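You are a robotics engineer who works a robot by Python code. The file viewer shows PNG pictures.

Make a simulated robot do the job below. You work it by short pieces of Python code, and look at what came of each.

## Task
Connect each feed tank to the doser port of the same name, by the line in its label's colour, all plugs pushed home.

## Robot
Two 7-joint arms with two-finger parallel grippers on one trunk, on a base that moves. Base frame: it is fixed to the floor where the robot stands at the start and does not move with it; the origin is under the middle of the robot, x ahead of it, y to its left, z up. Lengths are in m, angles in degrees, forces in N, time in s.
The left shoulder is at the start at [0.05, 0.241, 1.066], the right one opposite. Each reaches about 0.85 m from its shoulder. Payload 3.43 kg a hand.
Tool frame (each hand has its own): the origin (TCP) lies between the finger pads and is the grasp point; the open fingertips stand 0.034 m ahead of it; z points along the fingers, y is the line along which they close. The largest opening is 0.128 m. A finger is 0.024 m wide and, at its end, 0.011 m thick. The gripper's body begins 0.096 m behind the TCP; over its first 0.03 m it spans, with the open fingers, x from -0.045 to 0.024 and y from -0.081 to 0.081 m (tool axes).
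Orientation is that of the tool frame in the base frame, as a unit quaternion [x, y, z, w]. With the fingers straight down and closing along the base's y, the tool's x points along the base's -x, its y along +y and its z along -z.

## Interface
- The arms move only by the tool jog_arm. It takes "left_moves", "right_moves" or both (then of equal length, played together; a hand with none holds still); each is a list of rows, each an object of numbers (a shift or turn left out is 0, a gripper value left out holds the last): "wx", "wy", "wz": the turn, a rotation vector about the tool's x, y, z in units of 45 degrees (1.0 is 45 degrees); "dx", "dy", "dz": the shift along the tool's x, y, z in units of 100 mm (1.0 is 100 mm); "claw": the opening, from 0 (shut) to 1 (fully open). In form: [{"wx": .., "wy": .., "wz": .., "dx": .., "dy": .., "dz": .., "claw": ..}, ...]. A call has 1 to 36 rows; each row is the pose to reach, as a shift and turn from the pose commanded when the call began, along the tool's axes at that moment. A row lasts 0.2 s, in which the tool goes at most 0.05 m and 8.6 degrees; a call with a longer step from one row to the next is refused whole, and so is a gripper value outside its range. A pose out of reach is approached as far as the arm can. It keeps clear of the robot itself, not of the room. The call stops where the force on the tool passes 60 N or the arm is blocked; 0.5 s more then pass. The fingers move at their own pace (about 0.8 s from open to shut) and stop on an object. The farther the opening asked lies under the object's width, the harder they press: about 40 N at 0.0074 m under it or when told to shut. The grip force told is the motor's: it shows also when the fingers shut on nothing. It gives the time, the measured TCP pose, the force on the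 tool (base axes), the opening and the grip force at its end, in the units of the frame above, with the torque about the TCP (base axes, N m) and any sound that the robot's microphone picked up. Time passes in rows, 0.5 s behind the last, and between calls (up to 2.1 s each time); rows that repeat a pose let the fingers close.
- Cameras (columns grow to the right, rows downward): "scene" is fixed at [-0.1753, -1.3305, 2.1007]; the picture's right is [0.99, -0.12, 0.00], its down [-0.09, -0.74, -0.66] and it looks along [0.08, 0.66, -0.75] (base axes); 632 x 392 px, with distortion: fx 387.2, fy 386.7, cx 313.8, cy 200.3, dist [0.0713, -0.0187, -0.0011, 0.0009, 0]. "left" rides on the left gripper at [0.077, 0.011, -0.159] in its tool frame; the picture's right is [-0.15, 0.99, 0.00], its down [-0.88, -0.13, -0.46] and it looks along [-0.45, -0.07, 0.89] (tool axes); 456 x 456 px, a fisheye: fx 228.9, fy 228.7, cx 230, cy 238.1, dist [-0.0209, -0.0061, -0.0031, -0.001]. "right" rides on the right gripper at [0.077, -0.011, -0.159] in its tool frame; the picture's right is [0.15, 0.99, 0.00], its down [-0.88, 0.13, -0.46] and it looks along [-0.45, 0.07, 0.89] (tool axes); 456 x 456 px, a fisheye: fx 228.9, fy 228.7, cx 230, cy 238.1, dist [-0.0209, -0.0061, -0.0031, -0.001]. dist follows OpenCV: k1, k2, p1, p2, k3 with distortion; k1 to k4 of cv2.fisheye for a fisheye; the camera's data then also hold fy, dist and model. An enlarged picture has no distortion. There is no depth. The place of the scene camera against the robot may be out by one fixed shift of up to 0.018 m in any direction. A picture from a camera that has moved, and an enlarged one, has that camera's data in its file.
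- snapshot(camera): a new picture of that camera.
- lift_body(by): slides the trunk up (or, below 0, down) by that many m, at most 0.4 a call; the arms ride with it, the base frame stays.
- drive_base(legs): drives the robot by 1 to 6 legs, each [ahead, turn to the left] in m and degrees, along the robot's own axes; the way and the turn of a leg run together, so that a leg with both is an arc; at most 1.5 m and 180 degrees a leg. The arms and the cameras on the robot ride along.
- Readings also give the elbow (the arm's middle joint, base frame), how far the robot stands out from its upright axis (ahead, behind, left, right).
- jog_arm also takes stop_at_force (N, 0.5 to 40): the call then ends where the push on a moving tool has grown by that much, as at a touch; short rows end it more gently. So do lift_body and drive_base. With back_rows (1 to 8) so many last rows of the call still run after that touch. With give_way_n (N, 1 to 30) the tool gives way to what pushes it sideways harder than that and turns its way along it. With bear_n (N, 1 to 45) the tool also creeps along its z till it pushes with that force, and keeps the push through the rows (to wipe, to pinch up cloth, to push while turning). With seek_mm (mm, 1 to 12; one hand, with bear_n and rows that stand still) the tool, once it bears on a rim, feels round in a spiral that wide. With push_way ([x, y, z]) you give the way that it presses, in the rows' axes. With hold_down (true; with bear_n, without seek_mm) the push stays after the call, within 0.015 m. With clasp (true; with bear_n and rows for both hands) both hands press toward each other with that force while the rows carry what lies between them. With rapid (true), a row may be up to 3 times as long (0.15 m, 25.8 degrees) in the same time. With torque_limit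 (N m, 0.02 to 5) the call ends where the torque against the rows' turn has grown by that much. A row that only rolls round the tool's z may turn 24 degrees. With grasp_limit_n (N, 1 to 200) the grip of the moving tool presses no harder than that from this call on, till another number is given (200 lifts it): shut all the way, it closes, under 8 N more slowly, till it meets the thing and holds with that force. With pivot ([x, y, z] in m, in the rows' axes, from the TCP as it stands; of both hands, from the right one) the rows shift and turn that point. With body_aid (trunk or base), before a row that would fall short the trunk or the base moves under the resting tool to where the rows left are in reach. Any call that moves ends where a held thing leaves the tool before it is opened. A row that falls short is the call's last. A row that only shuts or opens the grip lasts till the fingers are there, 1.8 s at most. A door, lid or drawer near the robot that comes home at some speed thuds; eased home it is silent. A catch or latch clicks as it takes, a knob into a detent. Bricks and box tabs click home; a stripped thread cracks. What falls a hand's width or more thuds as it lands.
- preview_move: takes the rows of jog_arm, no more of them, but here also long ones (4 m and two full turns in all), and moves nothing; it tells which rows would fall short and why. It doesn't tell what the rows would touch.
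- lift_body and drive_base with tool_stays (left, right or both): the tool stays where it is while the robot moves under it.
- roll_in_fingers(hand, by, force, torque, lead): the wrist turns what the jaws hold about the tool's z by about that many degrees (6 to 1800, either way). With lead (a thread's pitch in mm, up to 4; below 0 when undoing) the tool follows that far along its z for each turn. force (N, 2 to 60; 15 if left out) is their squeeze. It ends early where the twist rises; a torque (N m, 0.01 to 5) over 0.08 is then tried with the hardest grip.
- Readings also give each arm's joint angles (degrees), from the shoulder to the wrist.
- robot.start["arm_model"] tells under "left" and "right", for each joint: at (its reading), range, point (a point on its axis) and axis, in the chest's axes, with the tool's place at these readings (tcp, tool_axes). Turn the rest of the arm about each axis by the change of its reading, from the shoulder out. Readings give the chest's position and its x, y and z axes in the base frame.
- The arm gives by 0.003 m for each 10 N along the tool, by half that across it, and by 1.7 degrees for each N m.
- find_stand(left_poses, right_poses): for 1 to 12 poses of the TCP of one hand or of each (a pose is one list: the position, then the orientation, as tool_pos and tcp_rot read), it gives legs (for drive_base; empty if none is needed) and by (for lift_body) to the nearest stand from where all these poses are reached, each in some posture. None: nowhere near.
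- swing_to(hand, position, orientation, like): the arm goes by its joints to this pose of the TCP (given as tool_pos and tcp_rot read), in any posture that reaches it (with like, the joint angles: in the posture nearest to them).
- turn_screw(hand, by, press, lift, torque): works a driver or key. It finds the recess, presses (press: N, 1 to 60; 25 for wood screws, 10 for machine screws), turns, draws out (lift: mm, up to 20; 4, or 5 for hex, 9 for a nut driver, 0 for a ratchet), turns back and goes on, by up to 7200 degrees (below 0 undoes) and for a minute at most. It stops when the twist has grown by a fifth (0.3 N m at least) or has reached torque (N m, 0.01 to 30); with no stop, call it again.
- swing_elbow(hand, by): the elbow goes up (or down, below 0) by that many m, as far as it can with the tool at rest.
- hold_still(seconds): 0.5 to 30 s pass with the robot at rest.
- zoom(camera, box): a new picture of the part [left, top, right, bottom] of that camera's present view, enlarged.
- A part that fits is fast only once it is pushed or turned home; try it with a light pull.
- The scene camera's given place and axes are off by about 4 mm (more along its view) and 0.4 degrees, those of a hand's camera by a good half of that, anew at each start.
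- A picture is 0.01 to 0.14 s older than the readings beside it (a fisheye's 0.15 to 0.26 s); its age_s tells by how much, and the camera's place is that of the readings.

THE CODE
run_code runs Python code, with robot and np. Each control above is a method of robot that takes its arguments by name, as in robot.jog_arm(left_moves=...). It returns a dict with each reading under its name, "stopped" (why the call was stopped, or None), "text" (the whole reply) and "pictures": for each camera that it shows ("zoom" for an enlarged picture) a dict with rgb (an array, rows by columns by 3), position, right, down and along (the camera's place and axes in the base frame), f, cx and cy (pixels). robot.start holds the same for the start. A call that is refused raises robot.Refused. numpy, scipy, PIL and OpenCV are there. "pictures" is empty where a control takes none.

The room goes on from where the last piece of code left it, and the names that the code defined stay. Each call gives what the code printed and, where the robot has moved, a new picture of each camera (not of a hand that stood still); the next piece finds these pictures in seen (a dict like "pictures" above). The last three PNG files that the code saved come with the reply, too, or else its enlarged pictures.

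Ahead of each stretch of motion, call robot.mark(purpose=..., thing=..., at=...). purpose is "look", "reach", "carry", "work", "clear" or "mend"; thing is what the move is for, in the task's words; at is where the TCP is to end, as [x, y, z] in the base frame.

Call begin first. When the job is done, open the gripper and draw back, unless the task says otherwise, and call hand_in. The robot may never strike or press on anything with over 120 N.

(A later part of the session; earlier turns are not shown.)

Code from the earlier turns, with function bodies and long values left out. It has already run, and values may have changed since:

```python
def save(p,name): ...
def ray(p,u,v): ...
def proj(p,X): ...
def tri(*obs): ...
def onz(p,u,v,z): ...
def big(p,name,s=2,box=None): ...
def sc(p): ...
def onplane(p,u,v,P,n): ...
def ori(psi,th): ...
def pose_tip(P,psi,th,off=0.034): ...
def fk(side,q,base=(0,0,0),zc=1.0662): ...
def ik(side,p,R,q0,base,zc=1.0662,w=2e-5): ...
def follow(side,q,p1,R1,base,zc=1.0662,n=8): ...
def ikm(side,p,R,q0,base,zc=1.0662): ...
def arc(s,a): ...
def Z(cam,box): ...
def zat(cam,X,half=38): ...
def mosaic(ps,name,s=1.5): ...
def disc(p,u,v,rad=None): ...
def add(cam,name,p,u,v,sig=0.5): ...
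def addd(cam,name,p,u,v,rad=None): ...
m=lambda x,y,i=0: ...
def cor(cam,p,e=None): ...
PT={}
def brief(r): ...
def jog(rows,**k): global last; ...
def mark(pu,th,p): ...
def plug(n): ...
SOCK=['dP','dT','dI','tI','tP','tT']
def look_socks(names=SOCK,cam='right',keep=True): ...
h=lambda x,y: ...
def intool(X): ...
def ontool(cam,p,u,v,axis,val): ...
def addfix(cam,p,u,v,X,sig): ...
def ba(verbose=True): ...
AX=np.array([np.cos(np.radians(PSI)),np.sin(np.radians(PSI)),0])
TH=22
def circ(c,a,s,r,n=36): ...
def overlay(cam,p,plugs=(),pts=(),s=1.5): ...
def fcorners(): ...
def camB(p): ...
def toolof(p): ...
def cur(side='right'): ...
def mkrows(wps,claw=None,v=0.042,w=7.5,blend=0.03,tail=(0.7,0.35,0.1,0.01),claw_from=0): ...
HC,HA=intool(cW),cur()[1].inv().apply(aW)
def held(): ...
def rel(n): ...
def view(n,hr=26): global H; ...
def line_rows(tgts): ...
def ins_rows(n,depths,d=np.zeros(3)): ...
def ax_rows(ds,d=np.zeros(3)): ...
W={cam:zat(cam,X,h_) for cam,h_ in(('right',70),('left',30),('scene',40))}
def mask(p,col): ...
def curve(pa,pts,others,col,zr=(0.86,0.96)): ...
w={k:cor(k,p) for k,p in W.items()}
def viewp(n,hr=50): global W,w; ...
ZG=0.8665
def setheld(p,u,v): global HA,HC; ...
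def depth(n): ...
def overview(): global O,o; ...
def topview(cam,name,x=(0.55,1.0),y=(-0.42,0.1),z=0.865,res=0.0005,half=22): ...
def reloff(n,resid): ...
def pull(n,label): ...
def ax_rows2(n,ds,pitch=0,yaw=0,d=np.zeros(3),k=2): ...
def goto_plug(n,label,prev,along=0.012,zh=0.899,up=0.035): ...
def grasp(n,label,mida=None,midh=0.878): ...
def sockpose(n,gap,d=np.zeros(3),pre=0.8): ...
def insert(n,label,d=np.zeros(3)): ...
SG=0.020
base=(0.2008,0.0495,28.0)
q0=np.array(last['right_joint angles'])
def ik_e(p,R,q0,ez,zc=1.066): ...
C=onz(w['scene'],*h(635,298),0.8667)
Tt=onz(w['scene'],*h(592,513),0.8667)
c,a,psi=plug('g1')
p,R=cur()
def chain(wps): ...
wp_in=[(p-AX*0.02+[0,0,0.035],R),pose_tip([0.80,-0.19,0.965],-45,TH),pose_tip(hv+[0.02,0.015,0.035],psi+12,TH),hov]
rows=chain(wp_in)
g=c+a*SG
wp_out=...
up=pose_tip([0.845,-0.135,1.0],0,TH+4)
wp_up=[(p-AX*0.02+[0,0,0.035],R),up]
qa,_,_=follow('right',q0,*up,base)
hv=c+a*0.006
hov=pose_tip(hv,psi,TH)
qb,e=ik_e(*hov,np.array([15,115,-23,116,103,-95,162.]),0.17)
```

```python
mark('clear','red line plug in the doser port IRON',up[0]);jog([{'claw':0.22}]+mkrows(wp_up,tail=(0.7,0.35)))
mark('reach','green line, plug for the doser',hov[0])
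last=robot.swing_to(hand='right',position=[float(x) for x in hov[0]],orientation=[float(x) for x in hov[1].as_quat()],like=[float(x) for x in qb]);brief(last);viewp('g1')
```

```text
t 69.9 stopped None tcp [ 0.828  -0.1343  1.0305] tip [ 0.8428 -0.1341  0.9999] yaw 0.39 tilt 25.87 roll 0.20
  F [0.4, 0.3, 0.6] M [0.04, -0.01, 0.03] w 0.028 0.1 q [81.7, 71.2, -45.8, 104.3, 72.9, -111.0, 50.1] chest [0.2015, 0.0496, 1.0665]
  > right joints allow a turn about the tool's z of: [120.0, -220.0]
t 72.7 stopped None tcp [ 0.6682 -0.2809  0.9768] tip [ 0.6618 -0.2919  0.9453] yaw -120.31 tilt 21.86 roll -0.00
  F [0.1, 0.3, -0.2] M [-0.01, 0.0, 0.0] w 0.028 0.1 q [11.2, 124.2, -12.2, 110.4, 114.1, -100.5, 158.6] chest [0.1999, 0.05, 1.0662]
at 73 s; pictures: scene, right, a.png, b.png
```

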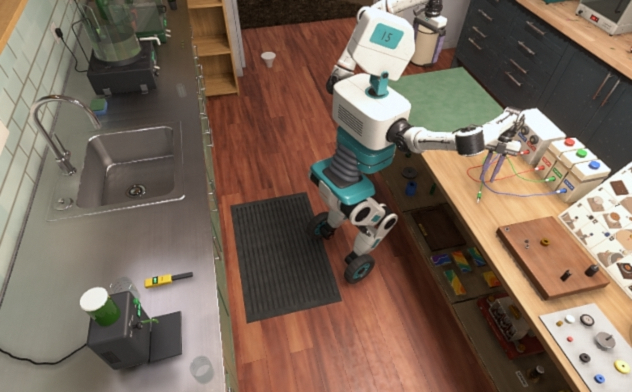

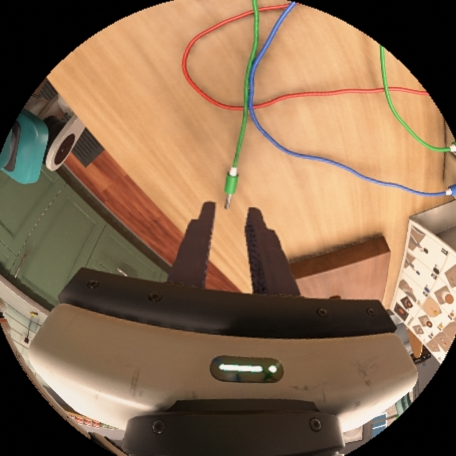

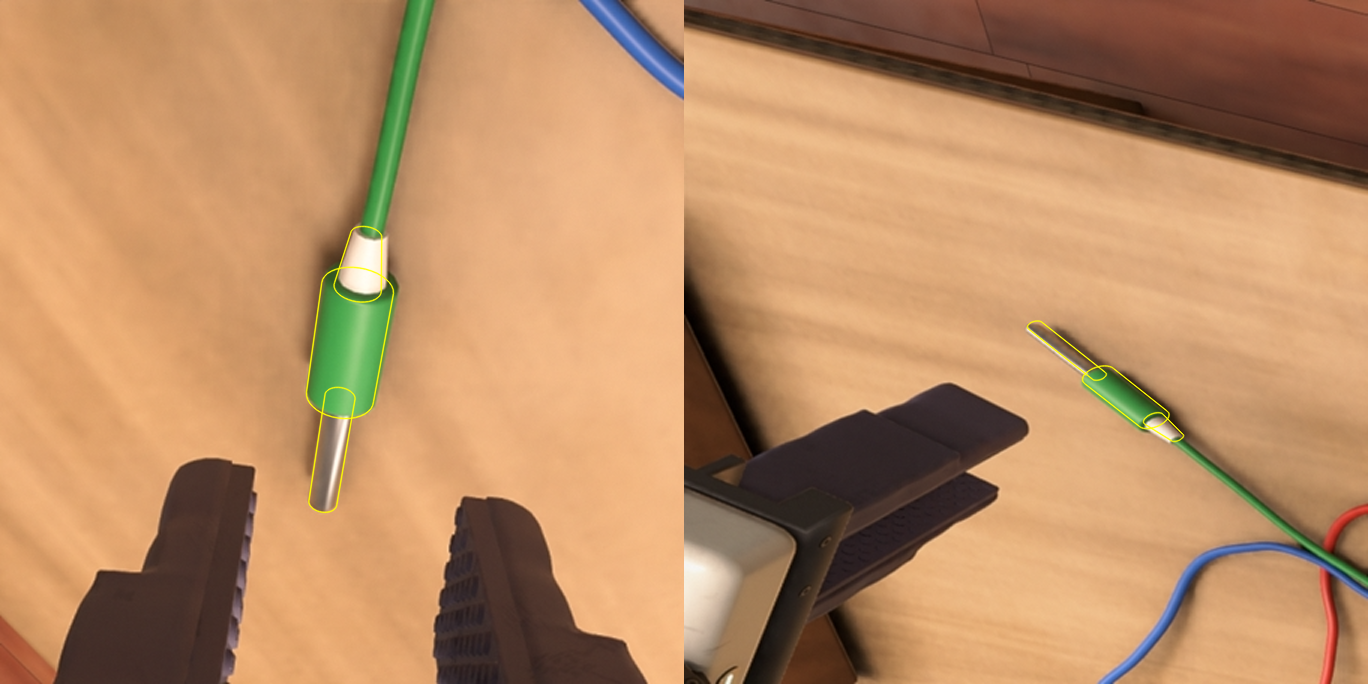

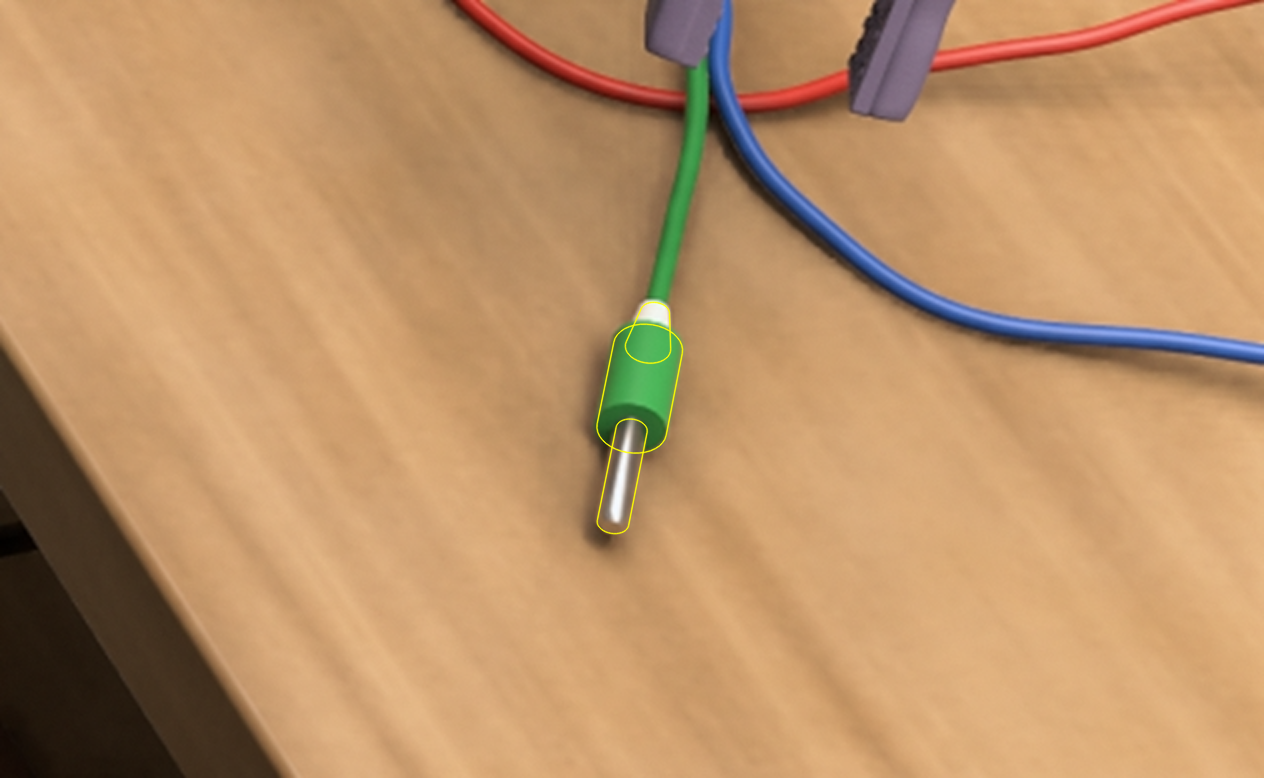

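```python
PT['g1c']=PT['g1c']+[0.0005,0,0];c,a,psi=plug('g1');g=c+a*SG;g[2]=ZG
pv=robot.preview_move(right_moves=line_rows([pose_tip(g,psi,TH)]+wp_out+[sockpose('dP',-0.035)]))['text'];print(pv);assert 'every' in pv
SG=0.0205
grasp('g1','green line, plug for the doser')
```

```text
every row is in reach
t 74.3 stopped None tcp [ 0.6595 -0.2914  0.899 ] tip [ 0.6532 -0.3023  0.8674] yaw -119.96 tilt 21.80 roll 0.01
  F [0.4, 0.1, -0.8] M [0.03, 0.0, -0.05] w 0.028 0.0 q [9.7, 122.1, -23.5, 116.1, 107.7, -87.8, 161.1] chest [0.201, 0.0505, 1.0679]
  > right joints allow a turn about the tool's z of: [20.0, -330.0]
[ 0.6538 -0.3037  0.8665]
t 75.0 stopped None tcp [ 0.6595 -0.2914  0.8989] tip [ 0.6532 -0.3023  0.8673] yaw -119.96 tilt 21.79 roll 0.01
  F [0.6, -0.7, -0.8] M [0.04, -0.01, 0.0] w 0.0123 39.6 q [9.7, 122.1, -23.5, 116.1, 107.7, -87.8, 161.1] chest [0.2009, 0.0505, 1.0679]
  > right_mean force: [-0.23, -0.09, 0.14]
  > right joints allow a turn about the tool's z of: [20.0, -330.0]
at 75 s; pictures: scene, right, a.png, b.png
```

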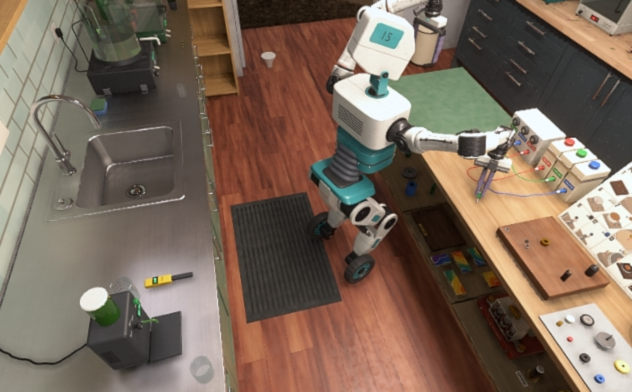

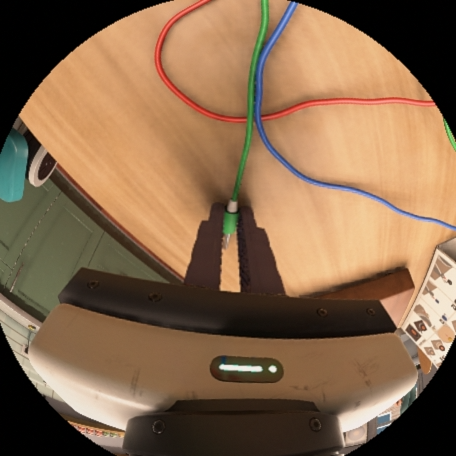

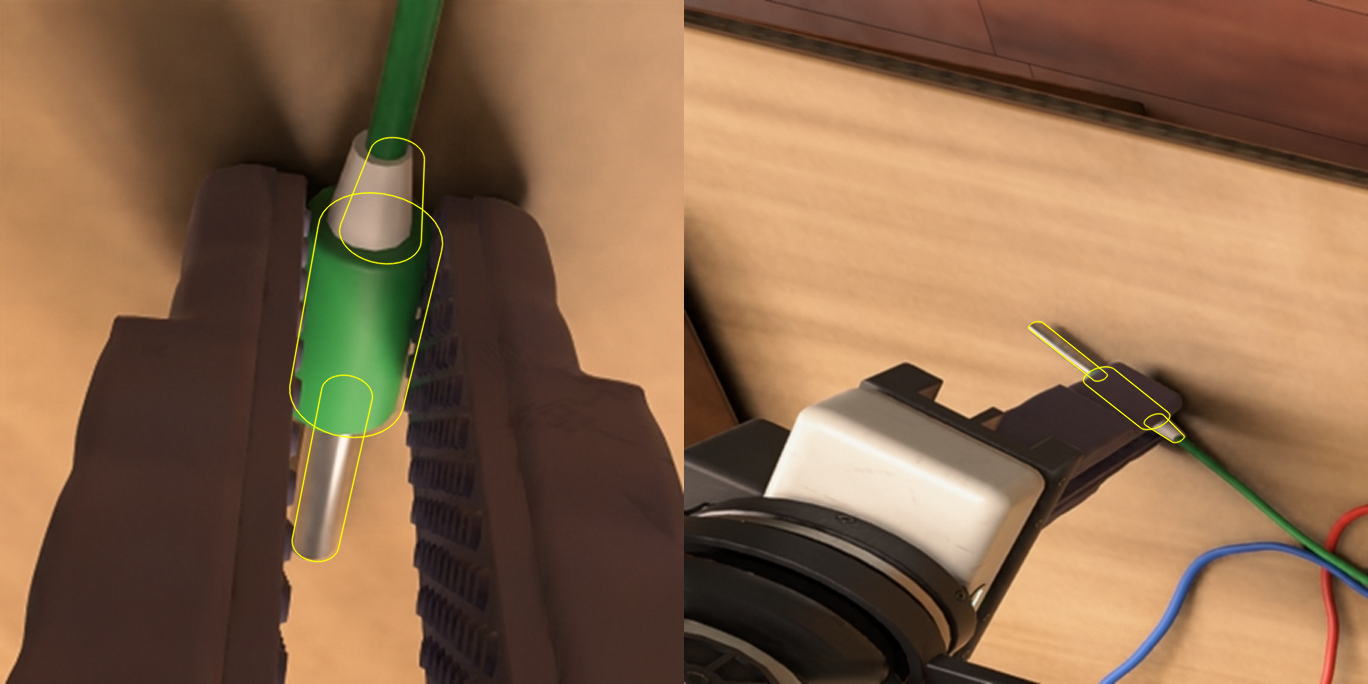

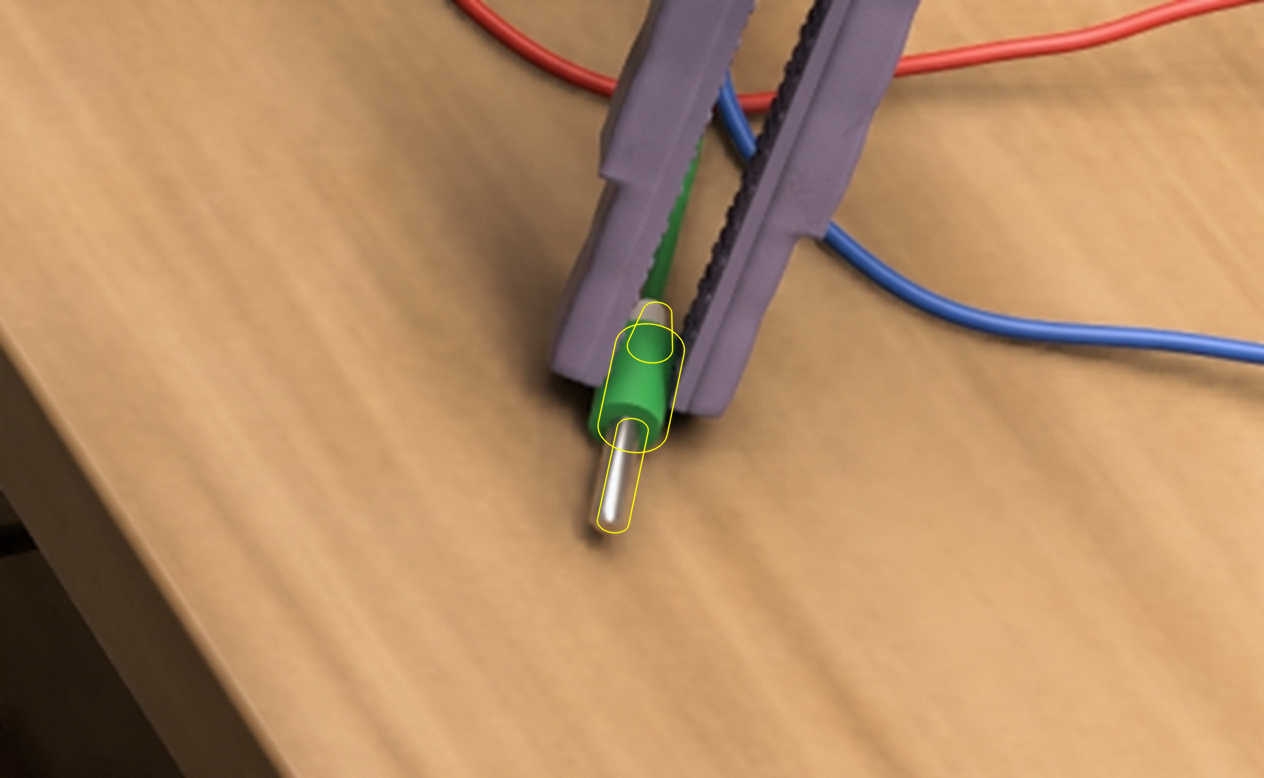

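```python
setheld(W['right'],*m(383,146));print('finger front at',(np.array([-0.012,0,0.034])-HC)@HA)
T=sockpose('dP',0.008)
wp_out=[pose_tip([0.655,-0.28,0.925],-108,TH),pose_tip([0.66,-0.10,0.975],-48,TH),pose_tip([0.715,0.04,0.96],2,TH),pose_tip([0.80,0.018,0.922],7.5,TH),sockpose('dP',0.03),T]
rows=mkrows(wp_out,v=0.035,w=7.5,blend=0.035)
pv=robot.preview_move(right_moves=rows)['text'];print(len(rows),pv);assert 'every' in pv
mark('carry','green line plug to the doser port POTASH',T[0]);jog(rows);rel('dP');view('dP');big(zat('scene',[0.79,-0.14,0.88],60),'c.png')
```

```text
[ 0.0194 -0.0003  0.0266] [-0.9285 -0.      0.3713]
finger front at 0.031880346979445945
25 every row is in reach
t 80.4 stopped None tcp [0.861  0.0127 0.9384] tip [0.8738 0.0143 0.907 ] yaw 7.55 tilt 22.39 roll -0.14
  F [-0.3, 0.3, 0.9] M [-0.02, 0.01, 0.01] w 0.0124 40.2 q [-44.9, 134.8, 41.4, 94.2, 100.0, -63.9, 59.3] chest [0.2015, 0.0488, 1.0655]
  > right joints allow a turn about the tool's z of: [110.0, -230.0]
pin tip rel. socket mm: along -7.0 left -0.9 up -3.1; pitch 0.60 yaw -0.02
at 80 s; pictures: scene, right, a.png, b.png, c.png
```

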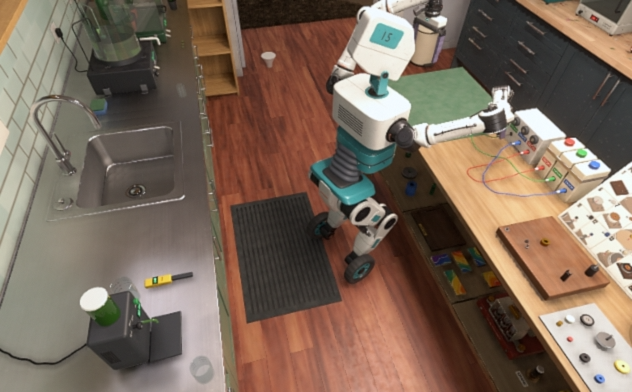

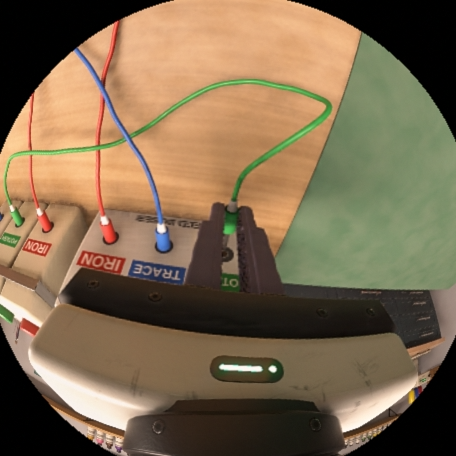

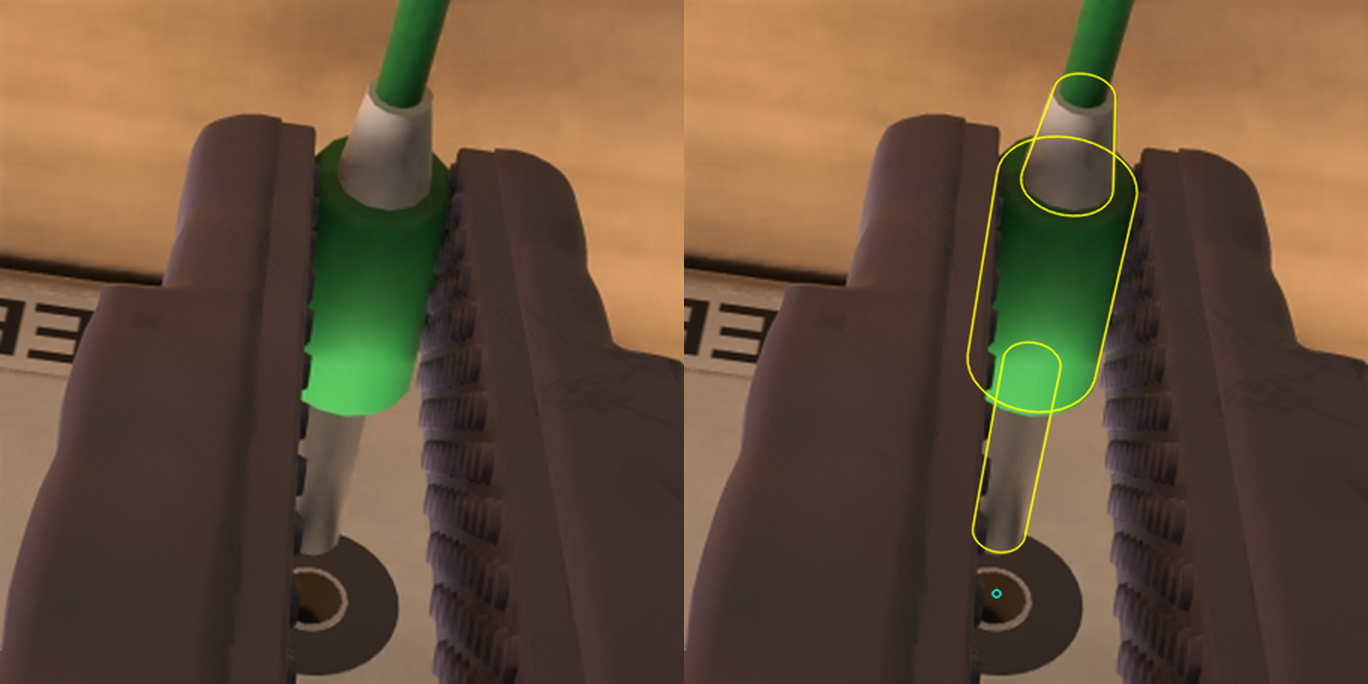

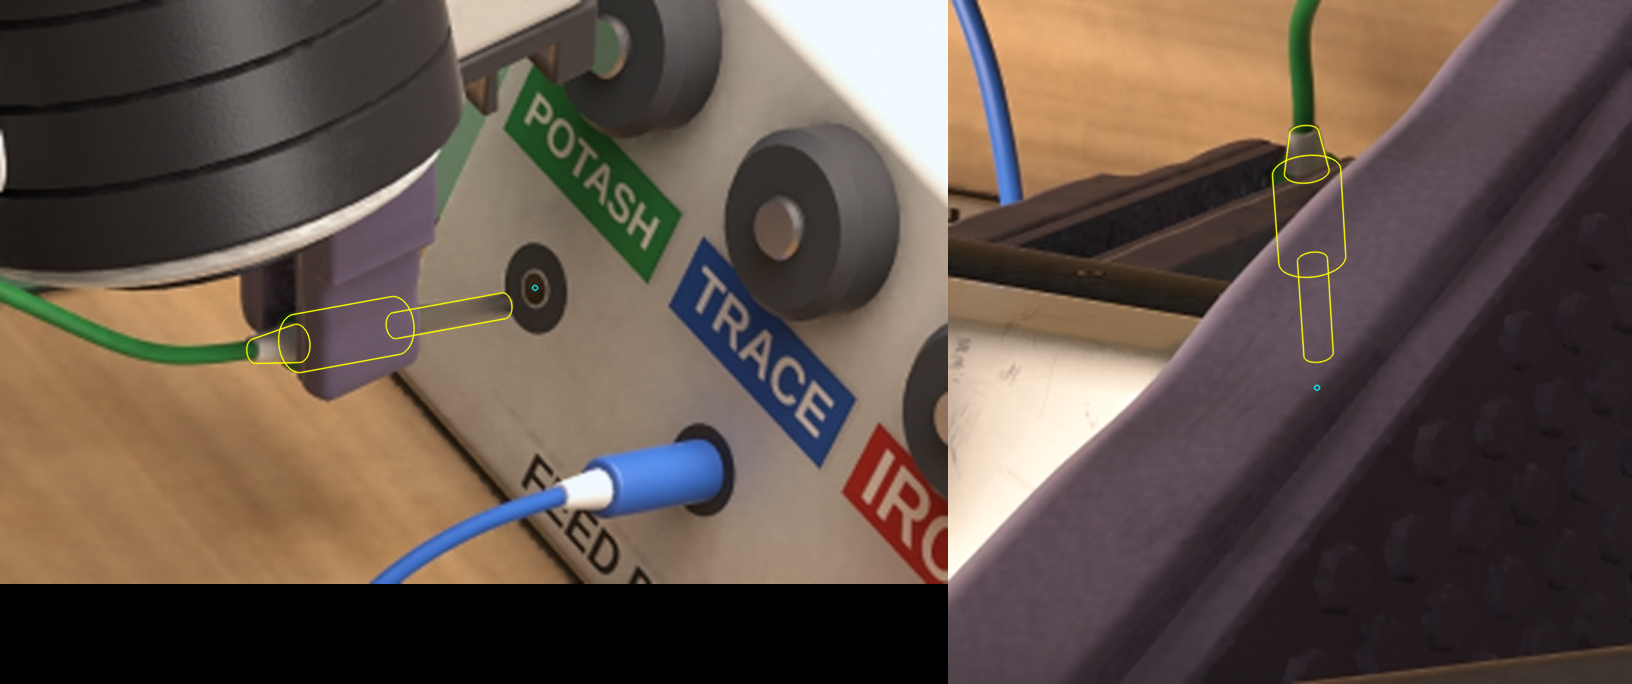

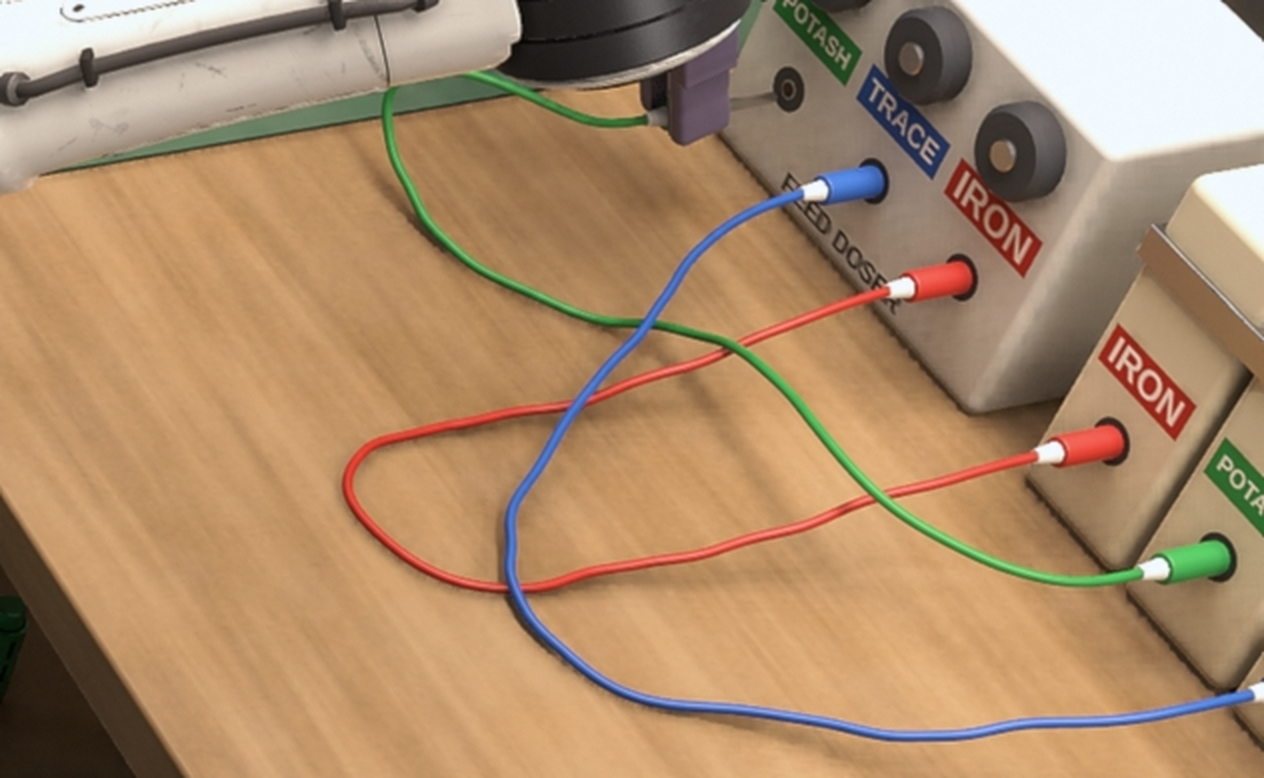

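```python
e=reloff('dP',dict(right=(-6,-2,3),scene=(1,-2,2)))
ok=insert('dP','green line plug into the doser port POTASH',-e+[0,0,0.0003]);view('dP')
```

```text
extra tip offset mm (along,left,up) [-0.55 -0.61  0.56] sd [0.65 0.34 0.56]
t 82.2 stopped None tcp [0.878  0.0159 0.9408] tip [0.8905 0.0175 0.9093] yaw 7.49 tilt 21.87 roll -0.15
  F [-2.1, -1.6, -0.2] M [-0.08, 0.17, -0.05] w 0.0124 40.2 q [-47.3, 136.8, 42.4, 88.5, 102.2, -64.2, 55.7] chest [0.2013, 0.0488, 1.0655]
  > right joints allow a turn about the tool's z of: [120.0, -230.0]
pin tip rel. socket mm: along 10.0 left 0.0 up -1.2; pitch 0.08 yaw -0.07
t 84.2 stopped None tcp [0.896  0.0184 0.9404] tip [0.9087 0.0199 0.9088] yaw 7.43 tilt 21.94 roll -0.21
  F [-9.4, -2.4, 0.0] M [-0.08, 0.33, -0.01] w 0.0124 40.3 q [-49.9, 138.5, 43.1, 83.1, 103.5, -63.8, 52.5] chest [0.1996, 0.0495, 1.0666]
  > right joints allow a turn about the tool's z of: [120.0, -220.0]
  > heard: snap
pin tip rel. socket mm: along 28.2 left 0.0 up -1.6; pitch 0.15 yaw -0.13
t 84.9 stopped None tcp [0.8965 0.018  0.9409] tip [0.9097 0.0196 0.9095] yaw 7.45 tilt 22.93 roll -0.17
  F [1.6, 0.1, -2.5] M [-0.07, 0.04, -0.01] w 0.0123 40.3 q [-50.0, 137.5, 44.1, 84.6, 101.4, -63.9, 53.9] chest [0.2026, 0.0498, 1.0674]
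  > right joints allow a turn about the tool's z of: [120.0, -220.0]
pin tip rel. socket mm: along 29.2 left -0.4 up -0.2; pitch 1.13 yaw -0.11
at 85 s; pictures: scene, right, a.png, b.png
```

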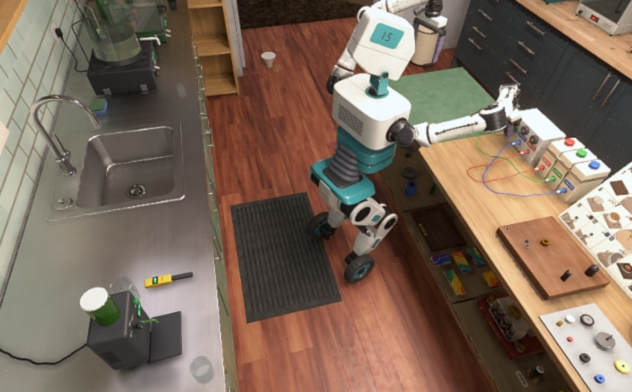

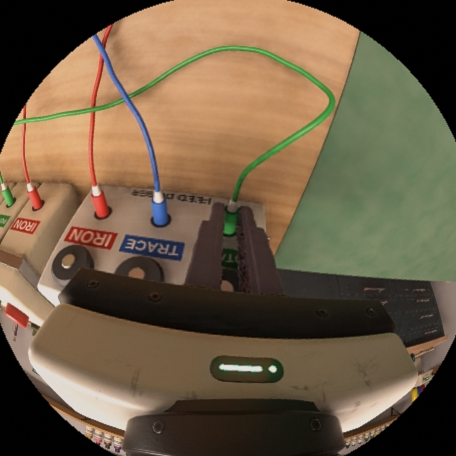

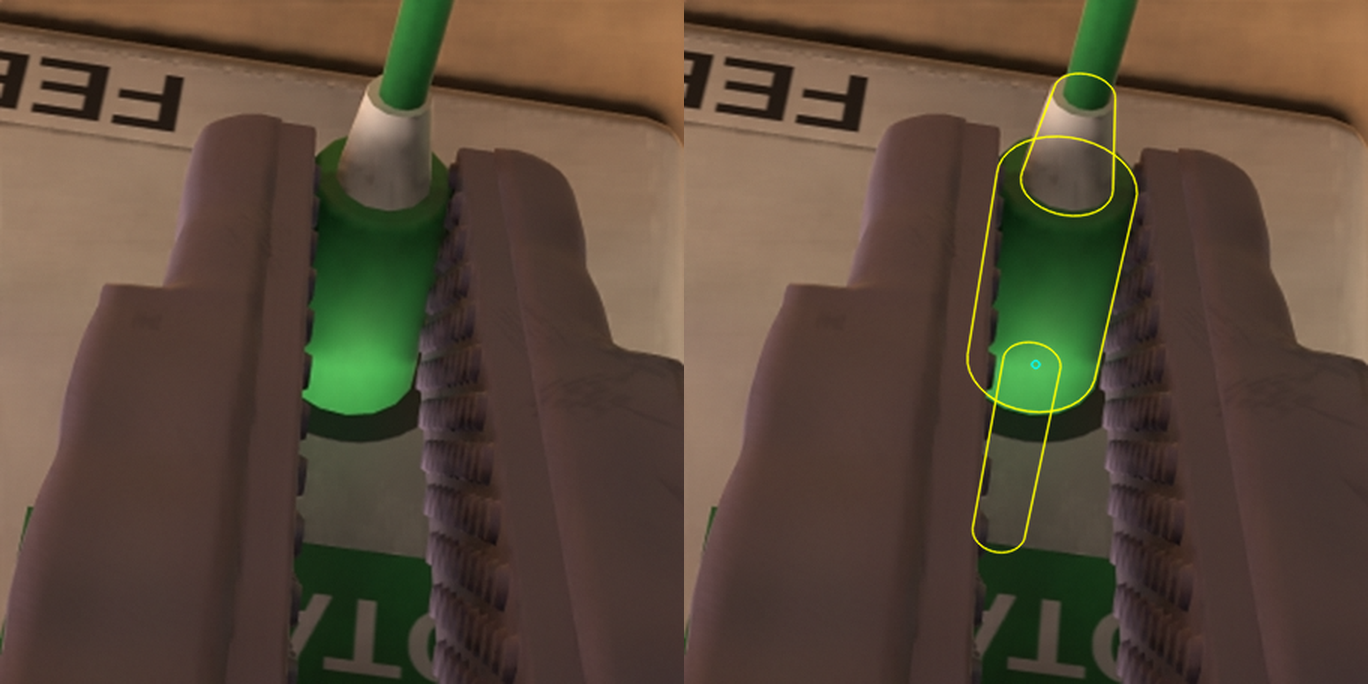

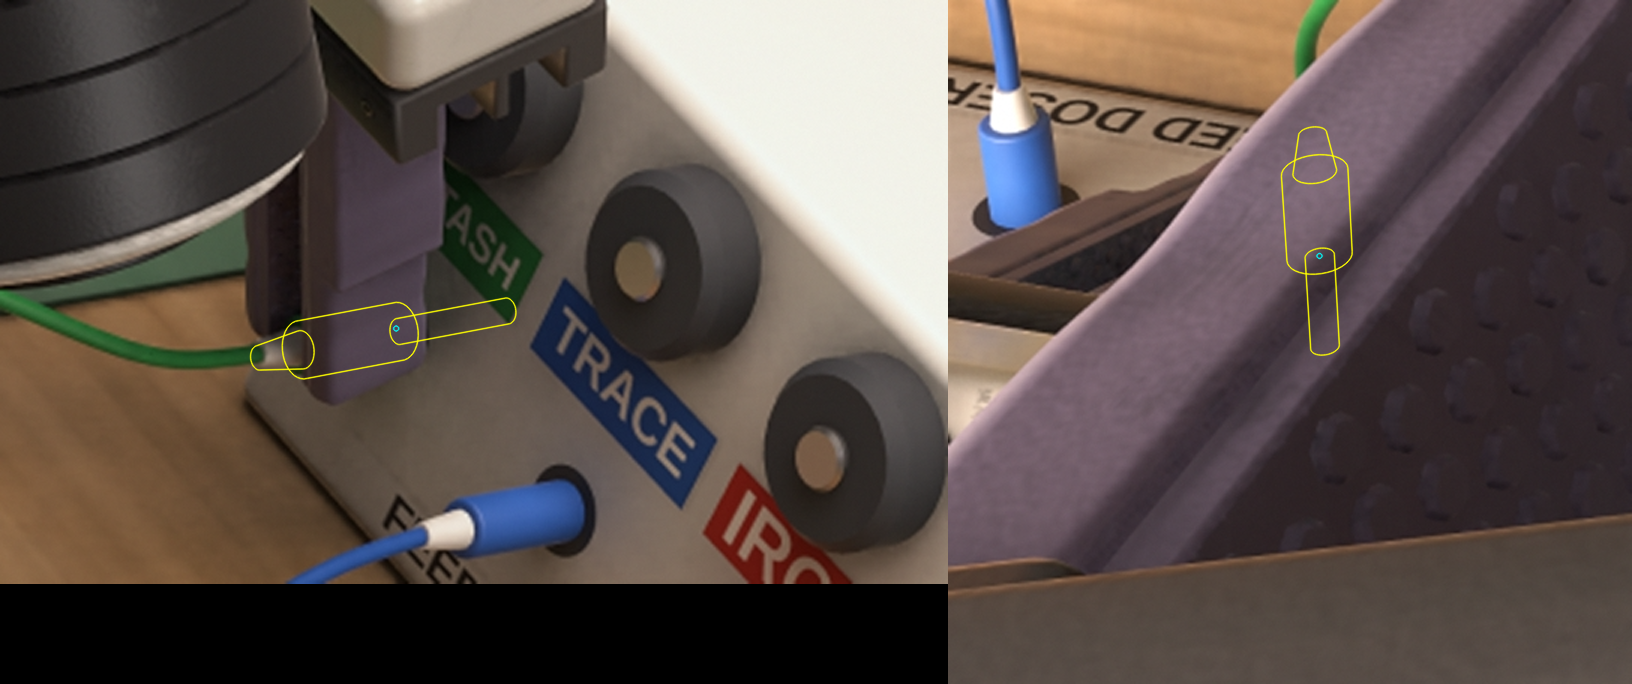

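```python
jog(ax_rows([-1.5]));rel('dP');assert np.array(last['right_force'])@AX>2.5 and depth('dP')>27
p,R=cur();E=pose_tip([0.77,-0.02,1.08],7.5,TH)
wps=[(p-AX*0.025+[0,0,0.06],R),E]
rows=[{'claw':0.22}]+mkrows(wps,claw=1.0,claw_from=3)
pv=robot.preview_move(right_moves=rows)['text'];print(len(rows),pv);assert 'every' in pv
mark('clear','green line plug in the doser port POTASH',E[0]);jog(rows)
F1=zat('scene',PT['dT']-AX*0.01,24);F2=zat('scene',PT['tP']-AX*0.01,28)
pls=[(PT[n]-AX*0.036,AX) for n in SOCK]
mosaic([overlay('scene',F1,[],[c for c,a in pls]+[PT[n] for n in SOCK],1.2),overlay('scene',F2,[],[c for c,a in pls]+[PT[n] for n in SOCK],1.2)],'a.png',1)
big(Z('scene',[420,90,632,230]),'b.png');big(zat('right',[0.9,-0.15,0.9],80),'c.png')
```

```text
t 85.5 stopped None tcp [0.8958 0.019  0.9391] tip [0.9091 0.0207 0.9079] yaw 7.53 tilt 23.26 roll -0.13
  F [5.3, 1.3, -1.0] M [-0.01, -0.1, -0.01] w 0.0123 40.1 q [-49.7, 137.2, 44.0, 85.4, 100.8, -63.5, 54.5] chest [0.2028, 0.05, 1.0673]
  > right joints allow a turn about the tool's z of: [120.0, -220.0]
pin tip rel. socket mm: along 28.8 left 0.8 up -1.6; pitch 1.47 yaw -0.03
10 every row is in reach
t 89.0 stopped None tcp [ 0.7572 -0.0221  1.116 ] tip [ 0.7696 -0.0205  1.0844] yaw 7.54 tilt 21.54 roll -0.05
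  F [0.6, -0.5, -0.1] M [0.02, -0.03, -0.04] w 0.1281 0.1 q [-21.5, 130.9, 49.9, 99.4, 113.1, -90.3, 57.6] chest [0.201, 0.0497, 1.0666]
  > right joints allow a turn about the tool's z of: [120.0, -230.0]
at 89 s; pictures: scene, right, a.png, b.png, c.png
```

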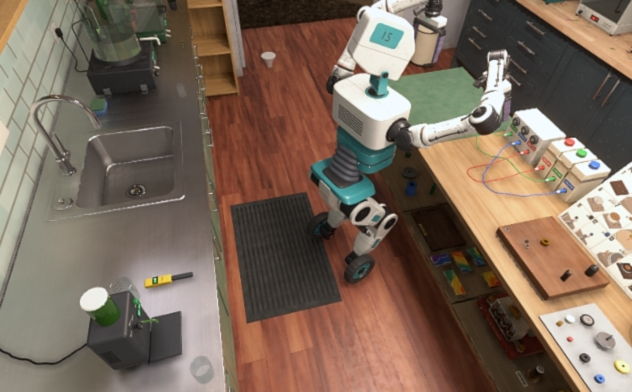

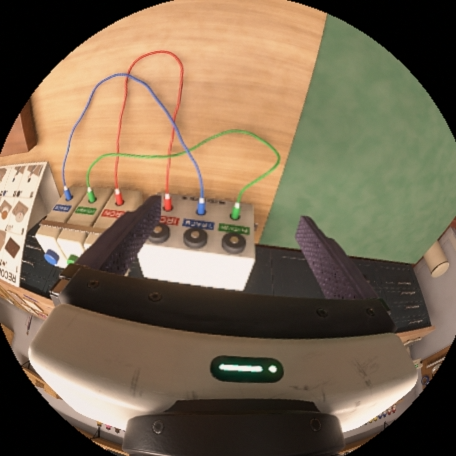

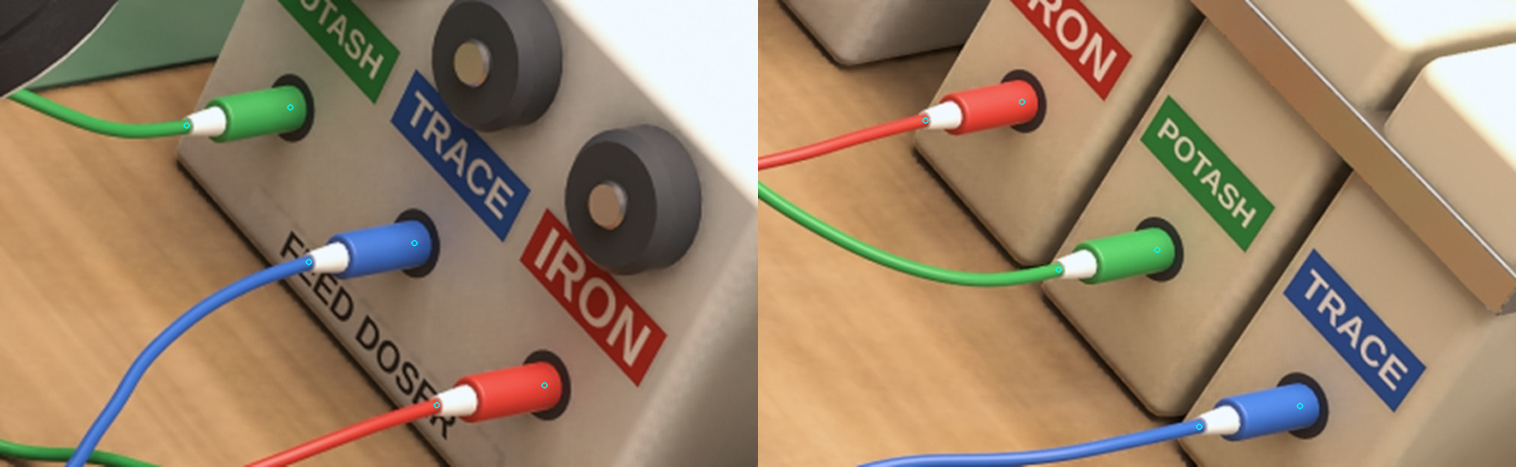

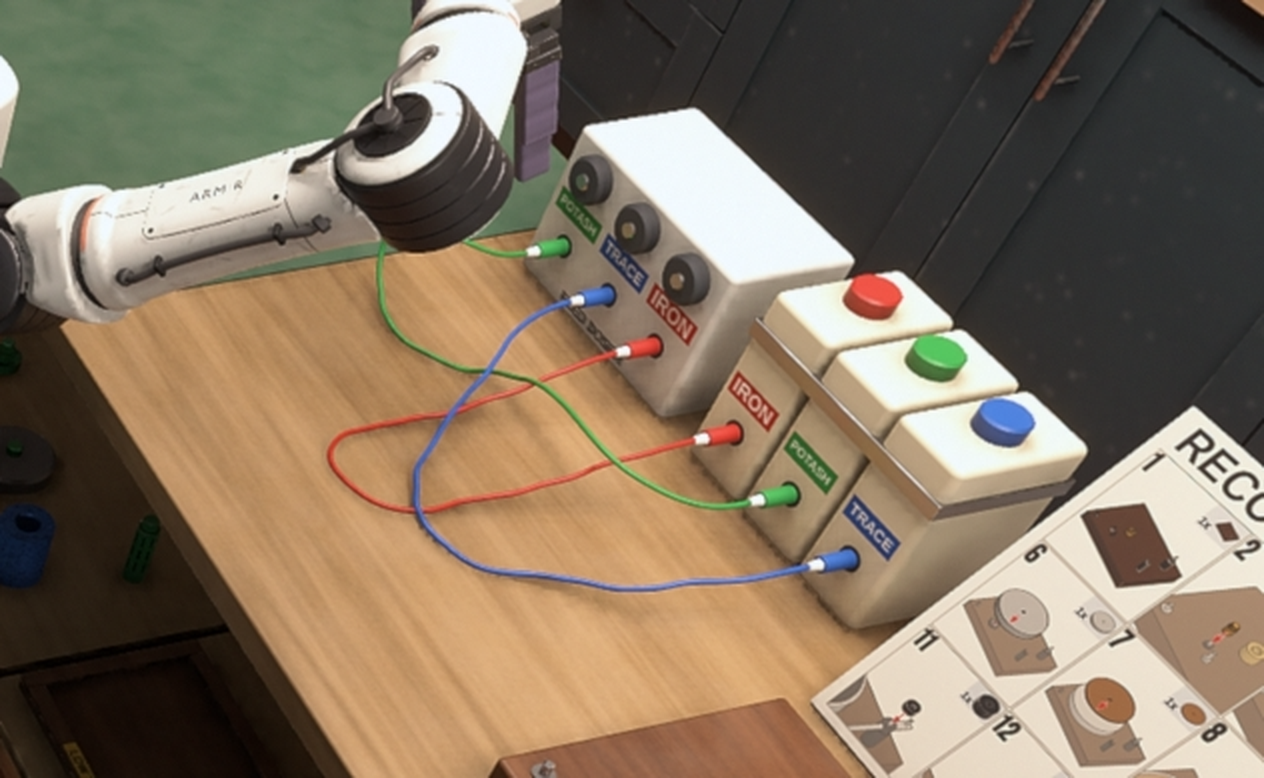

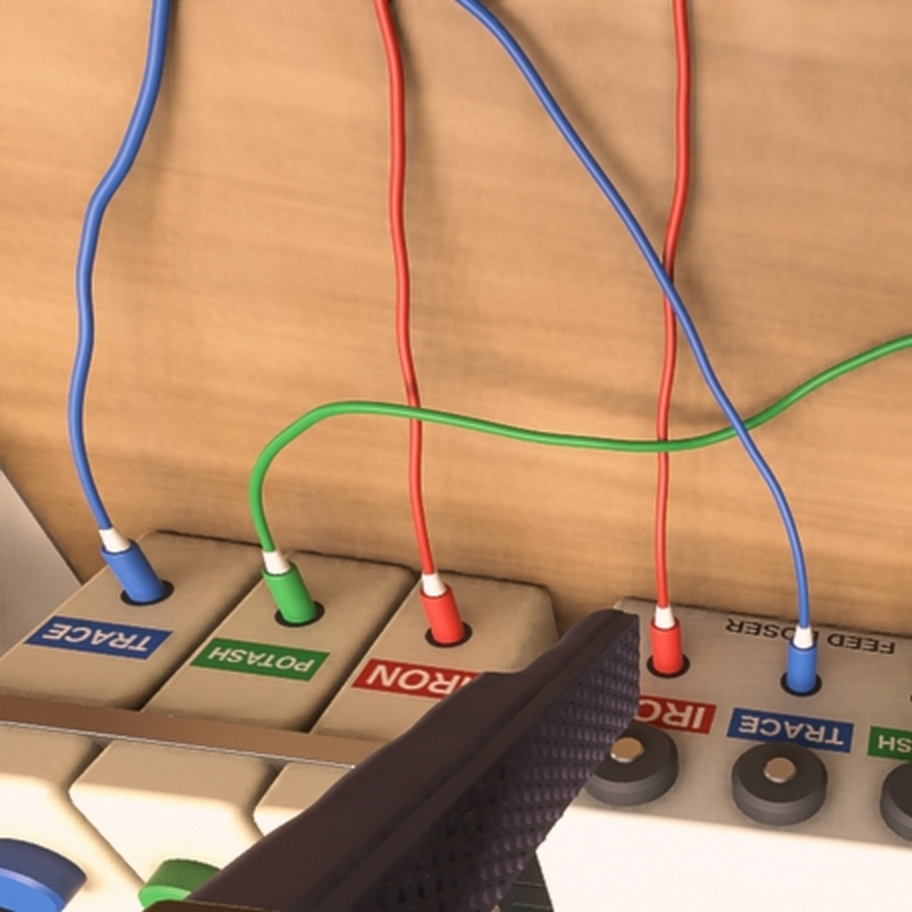

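Request:
hand_in()

```text
Handed in.
```

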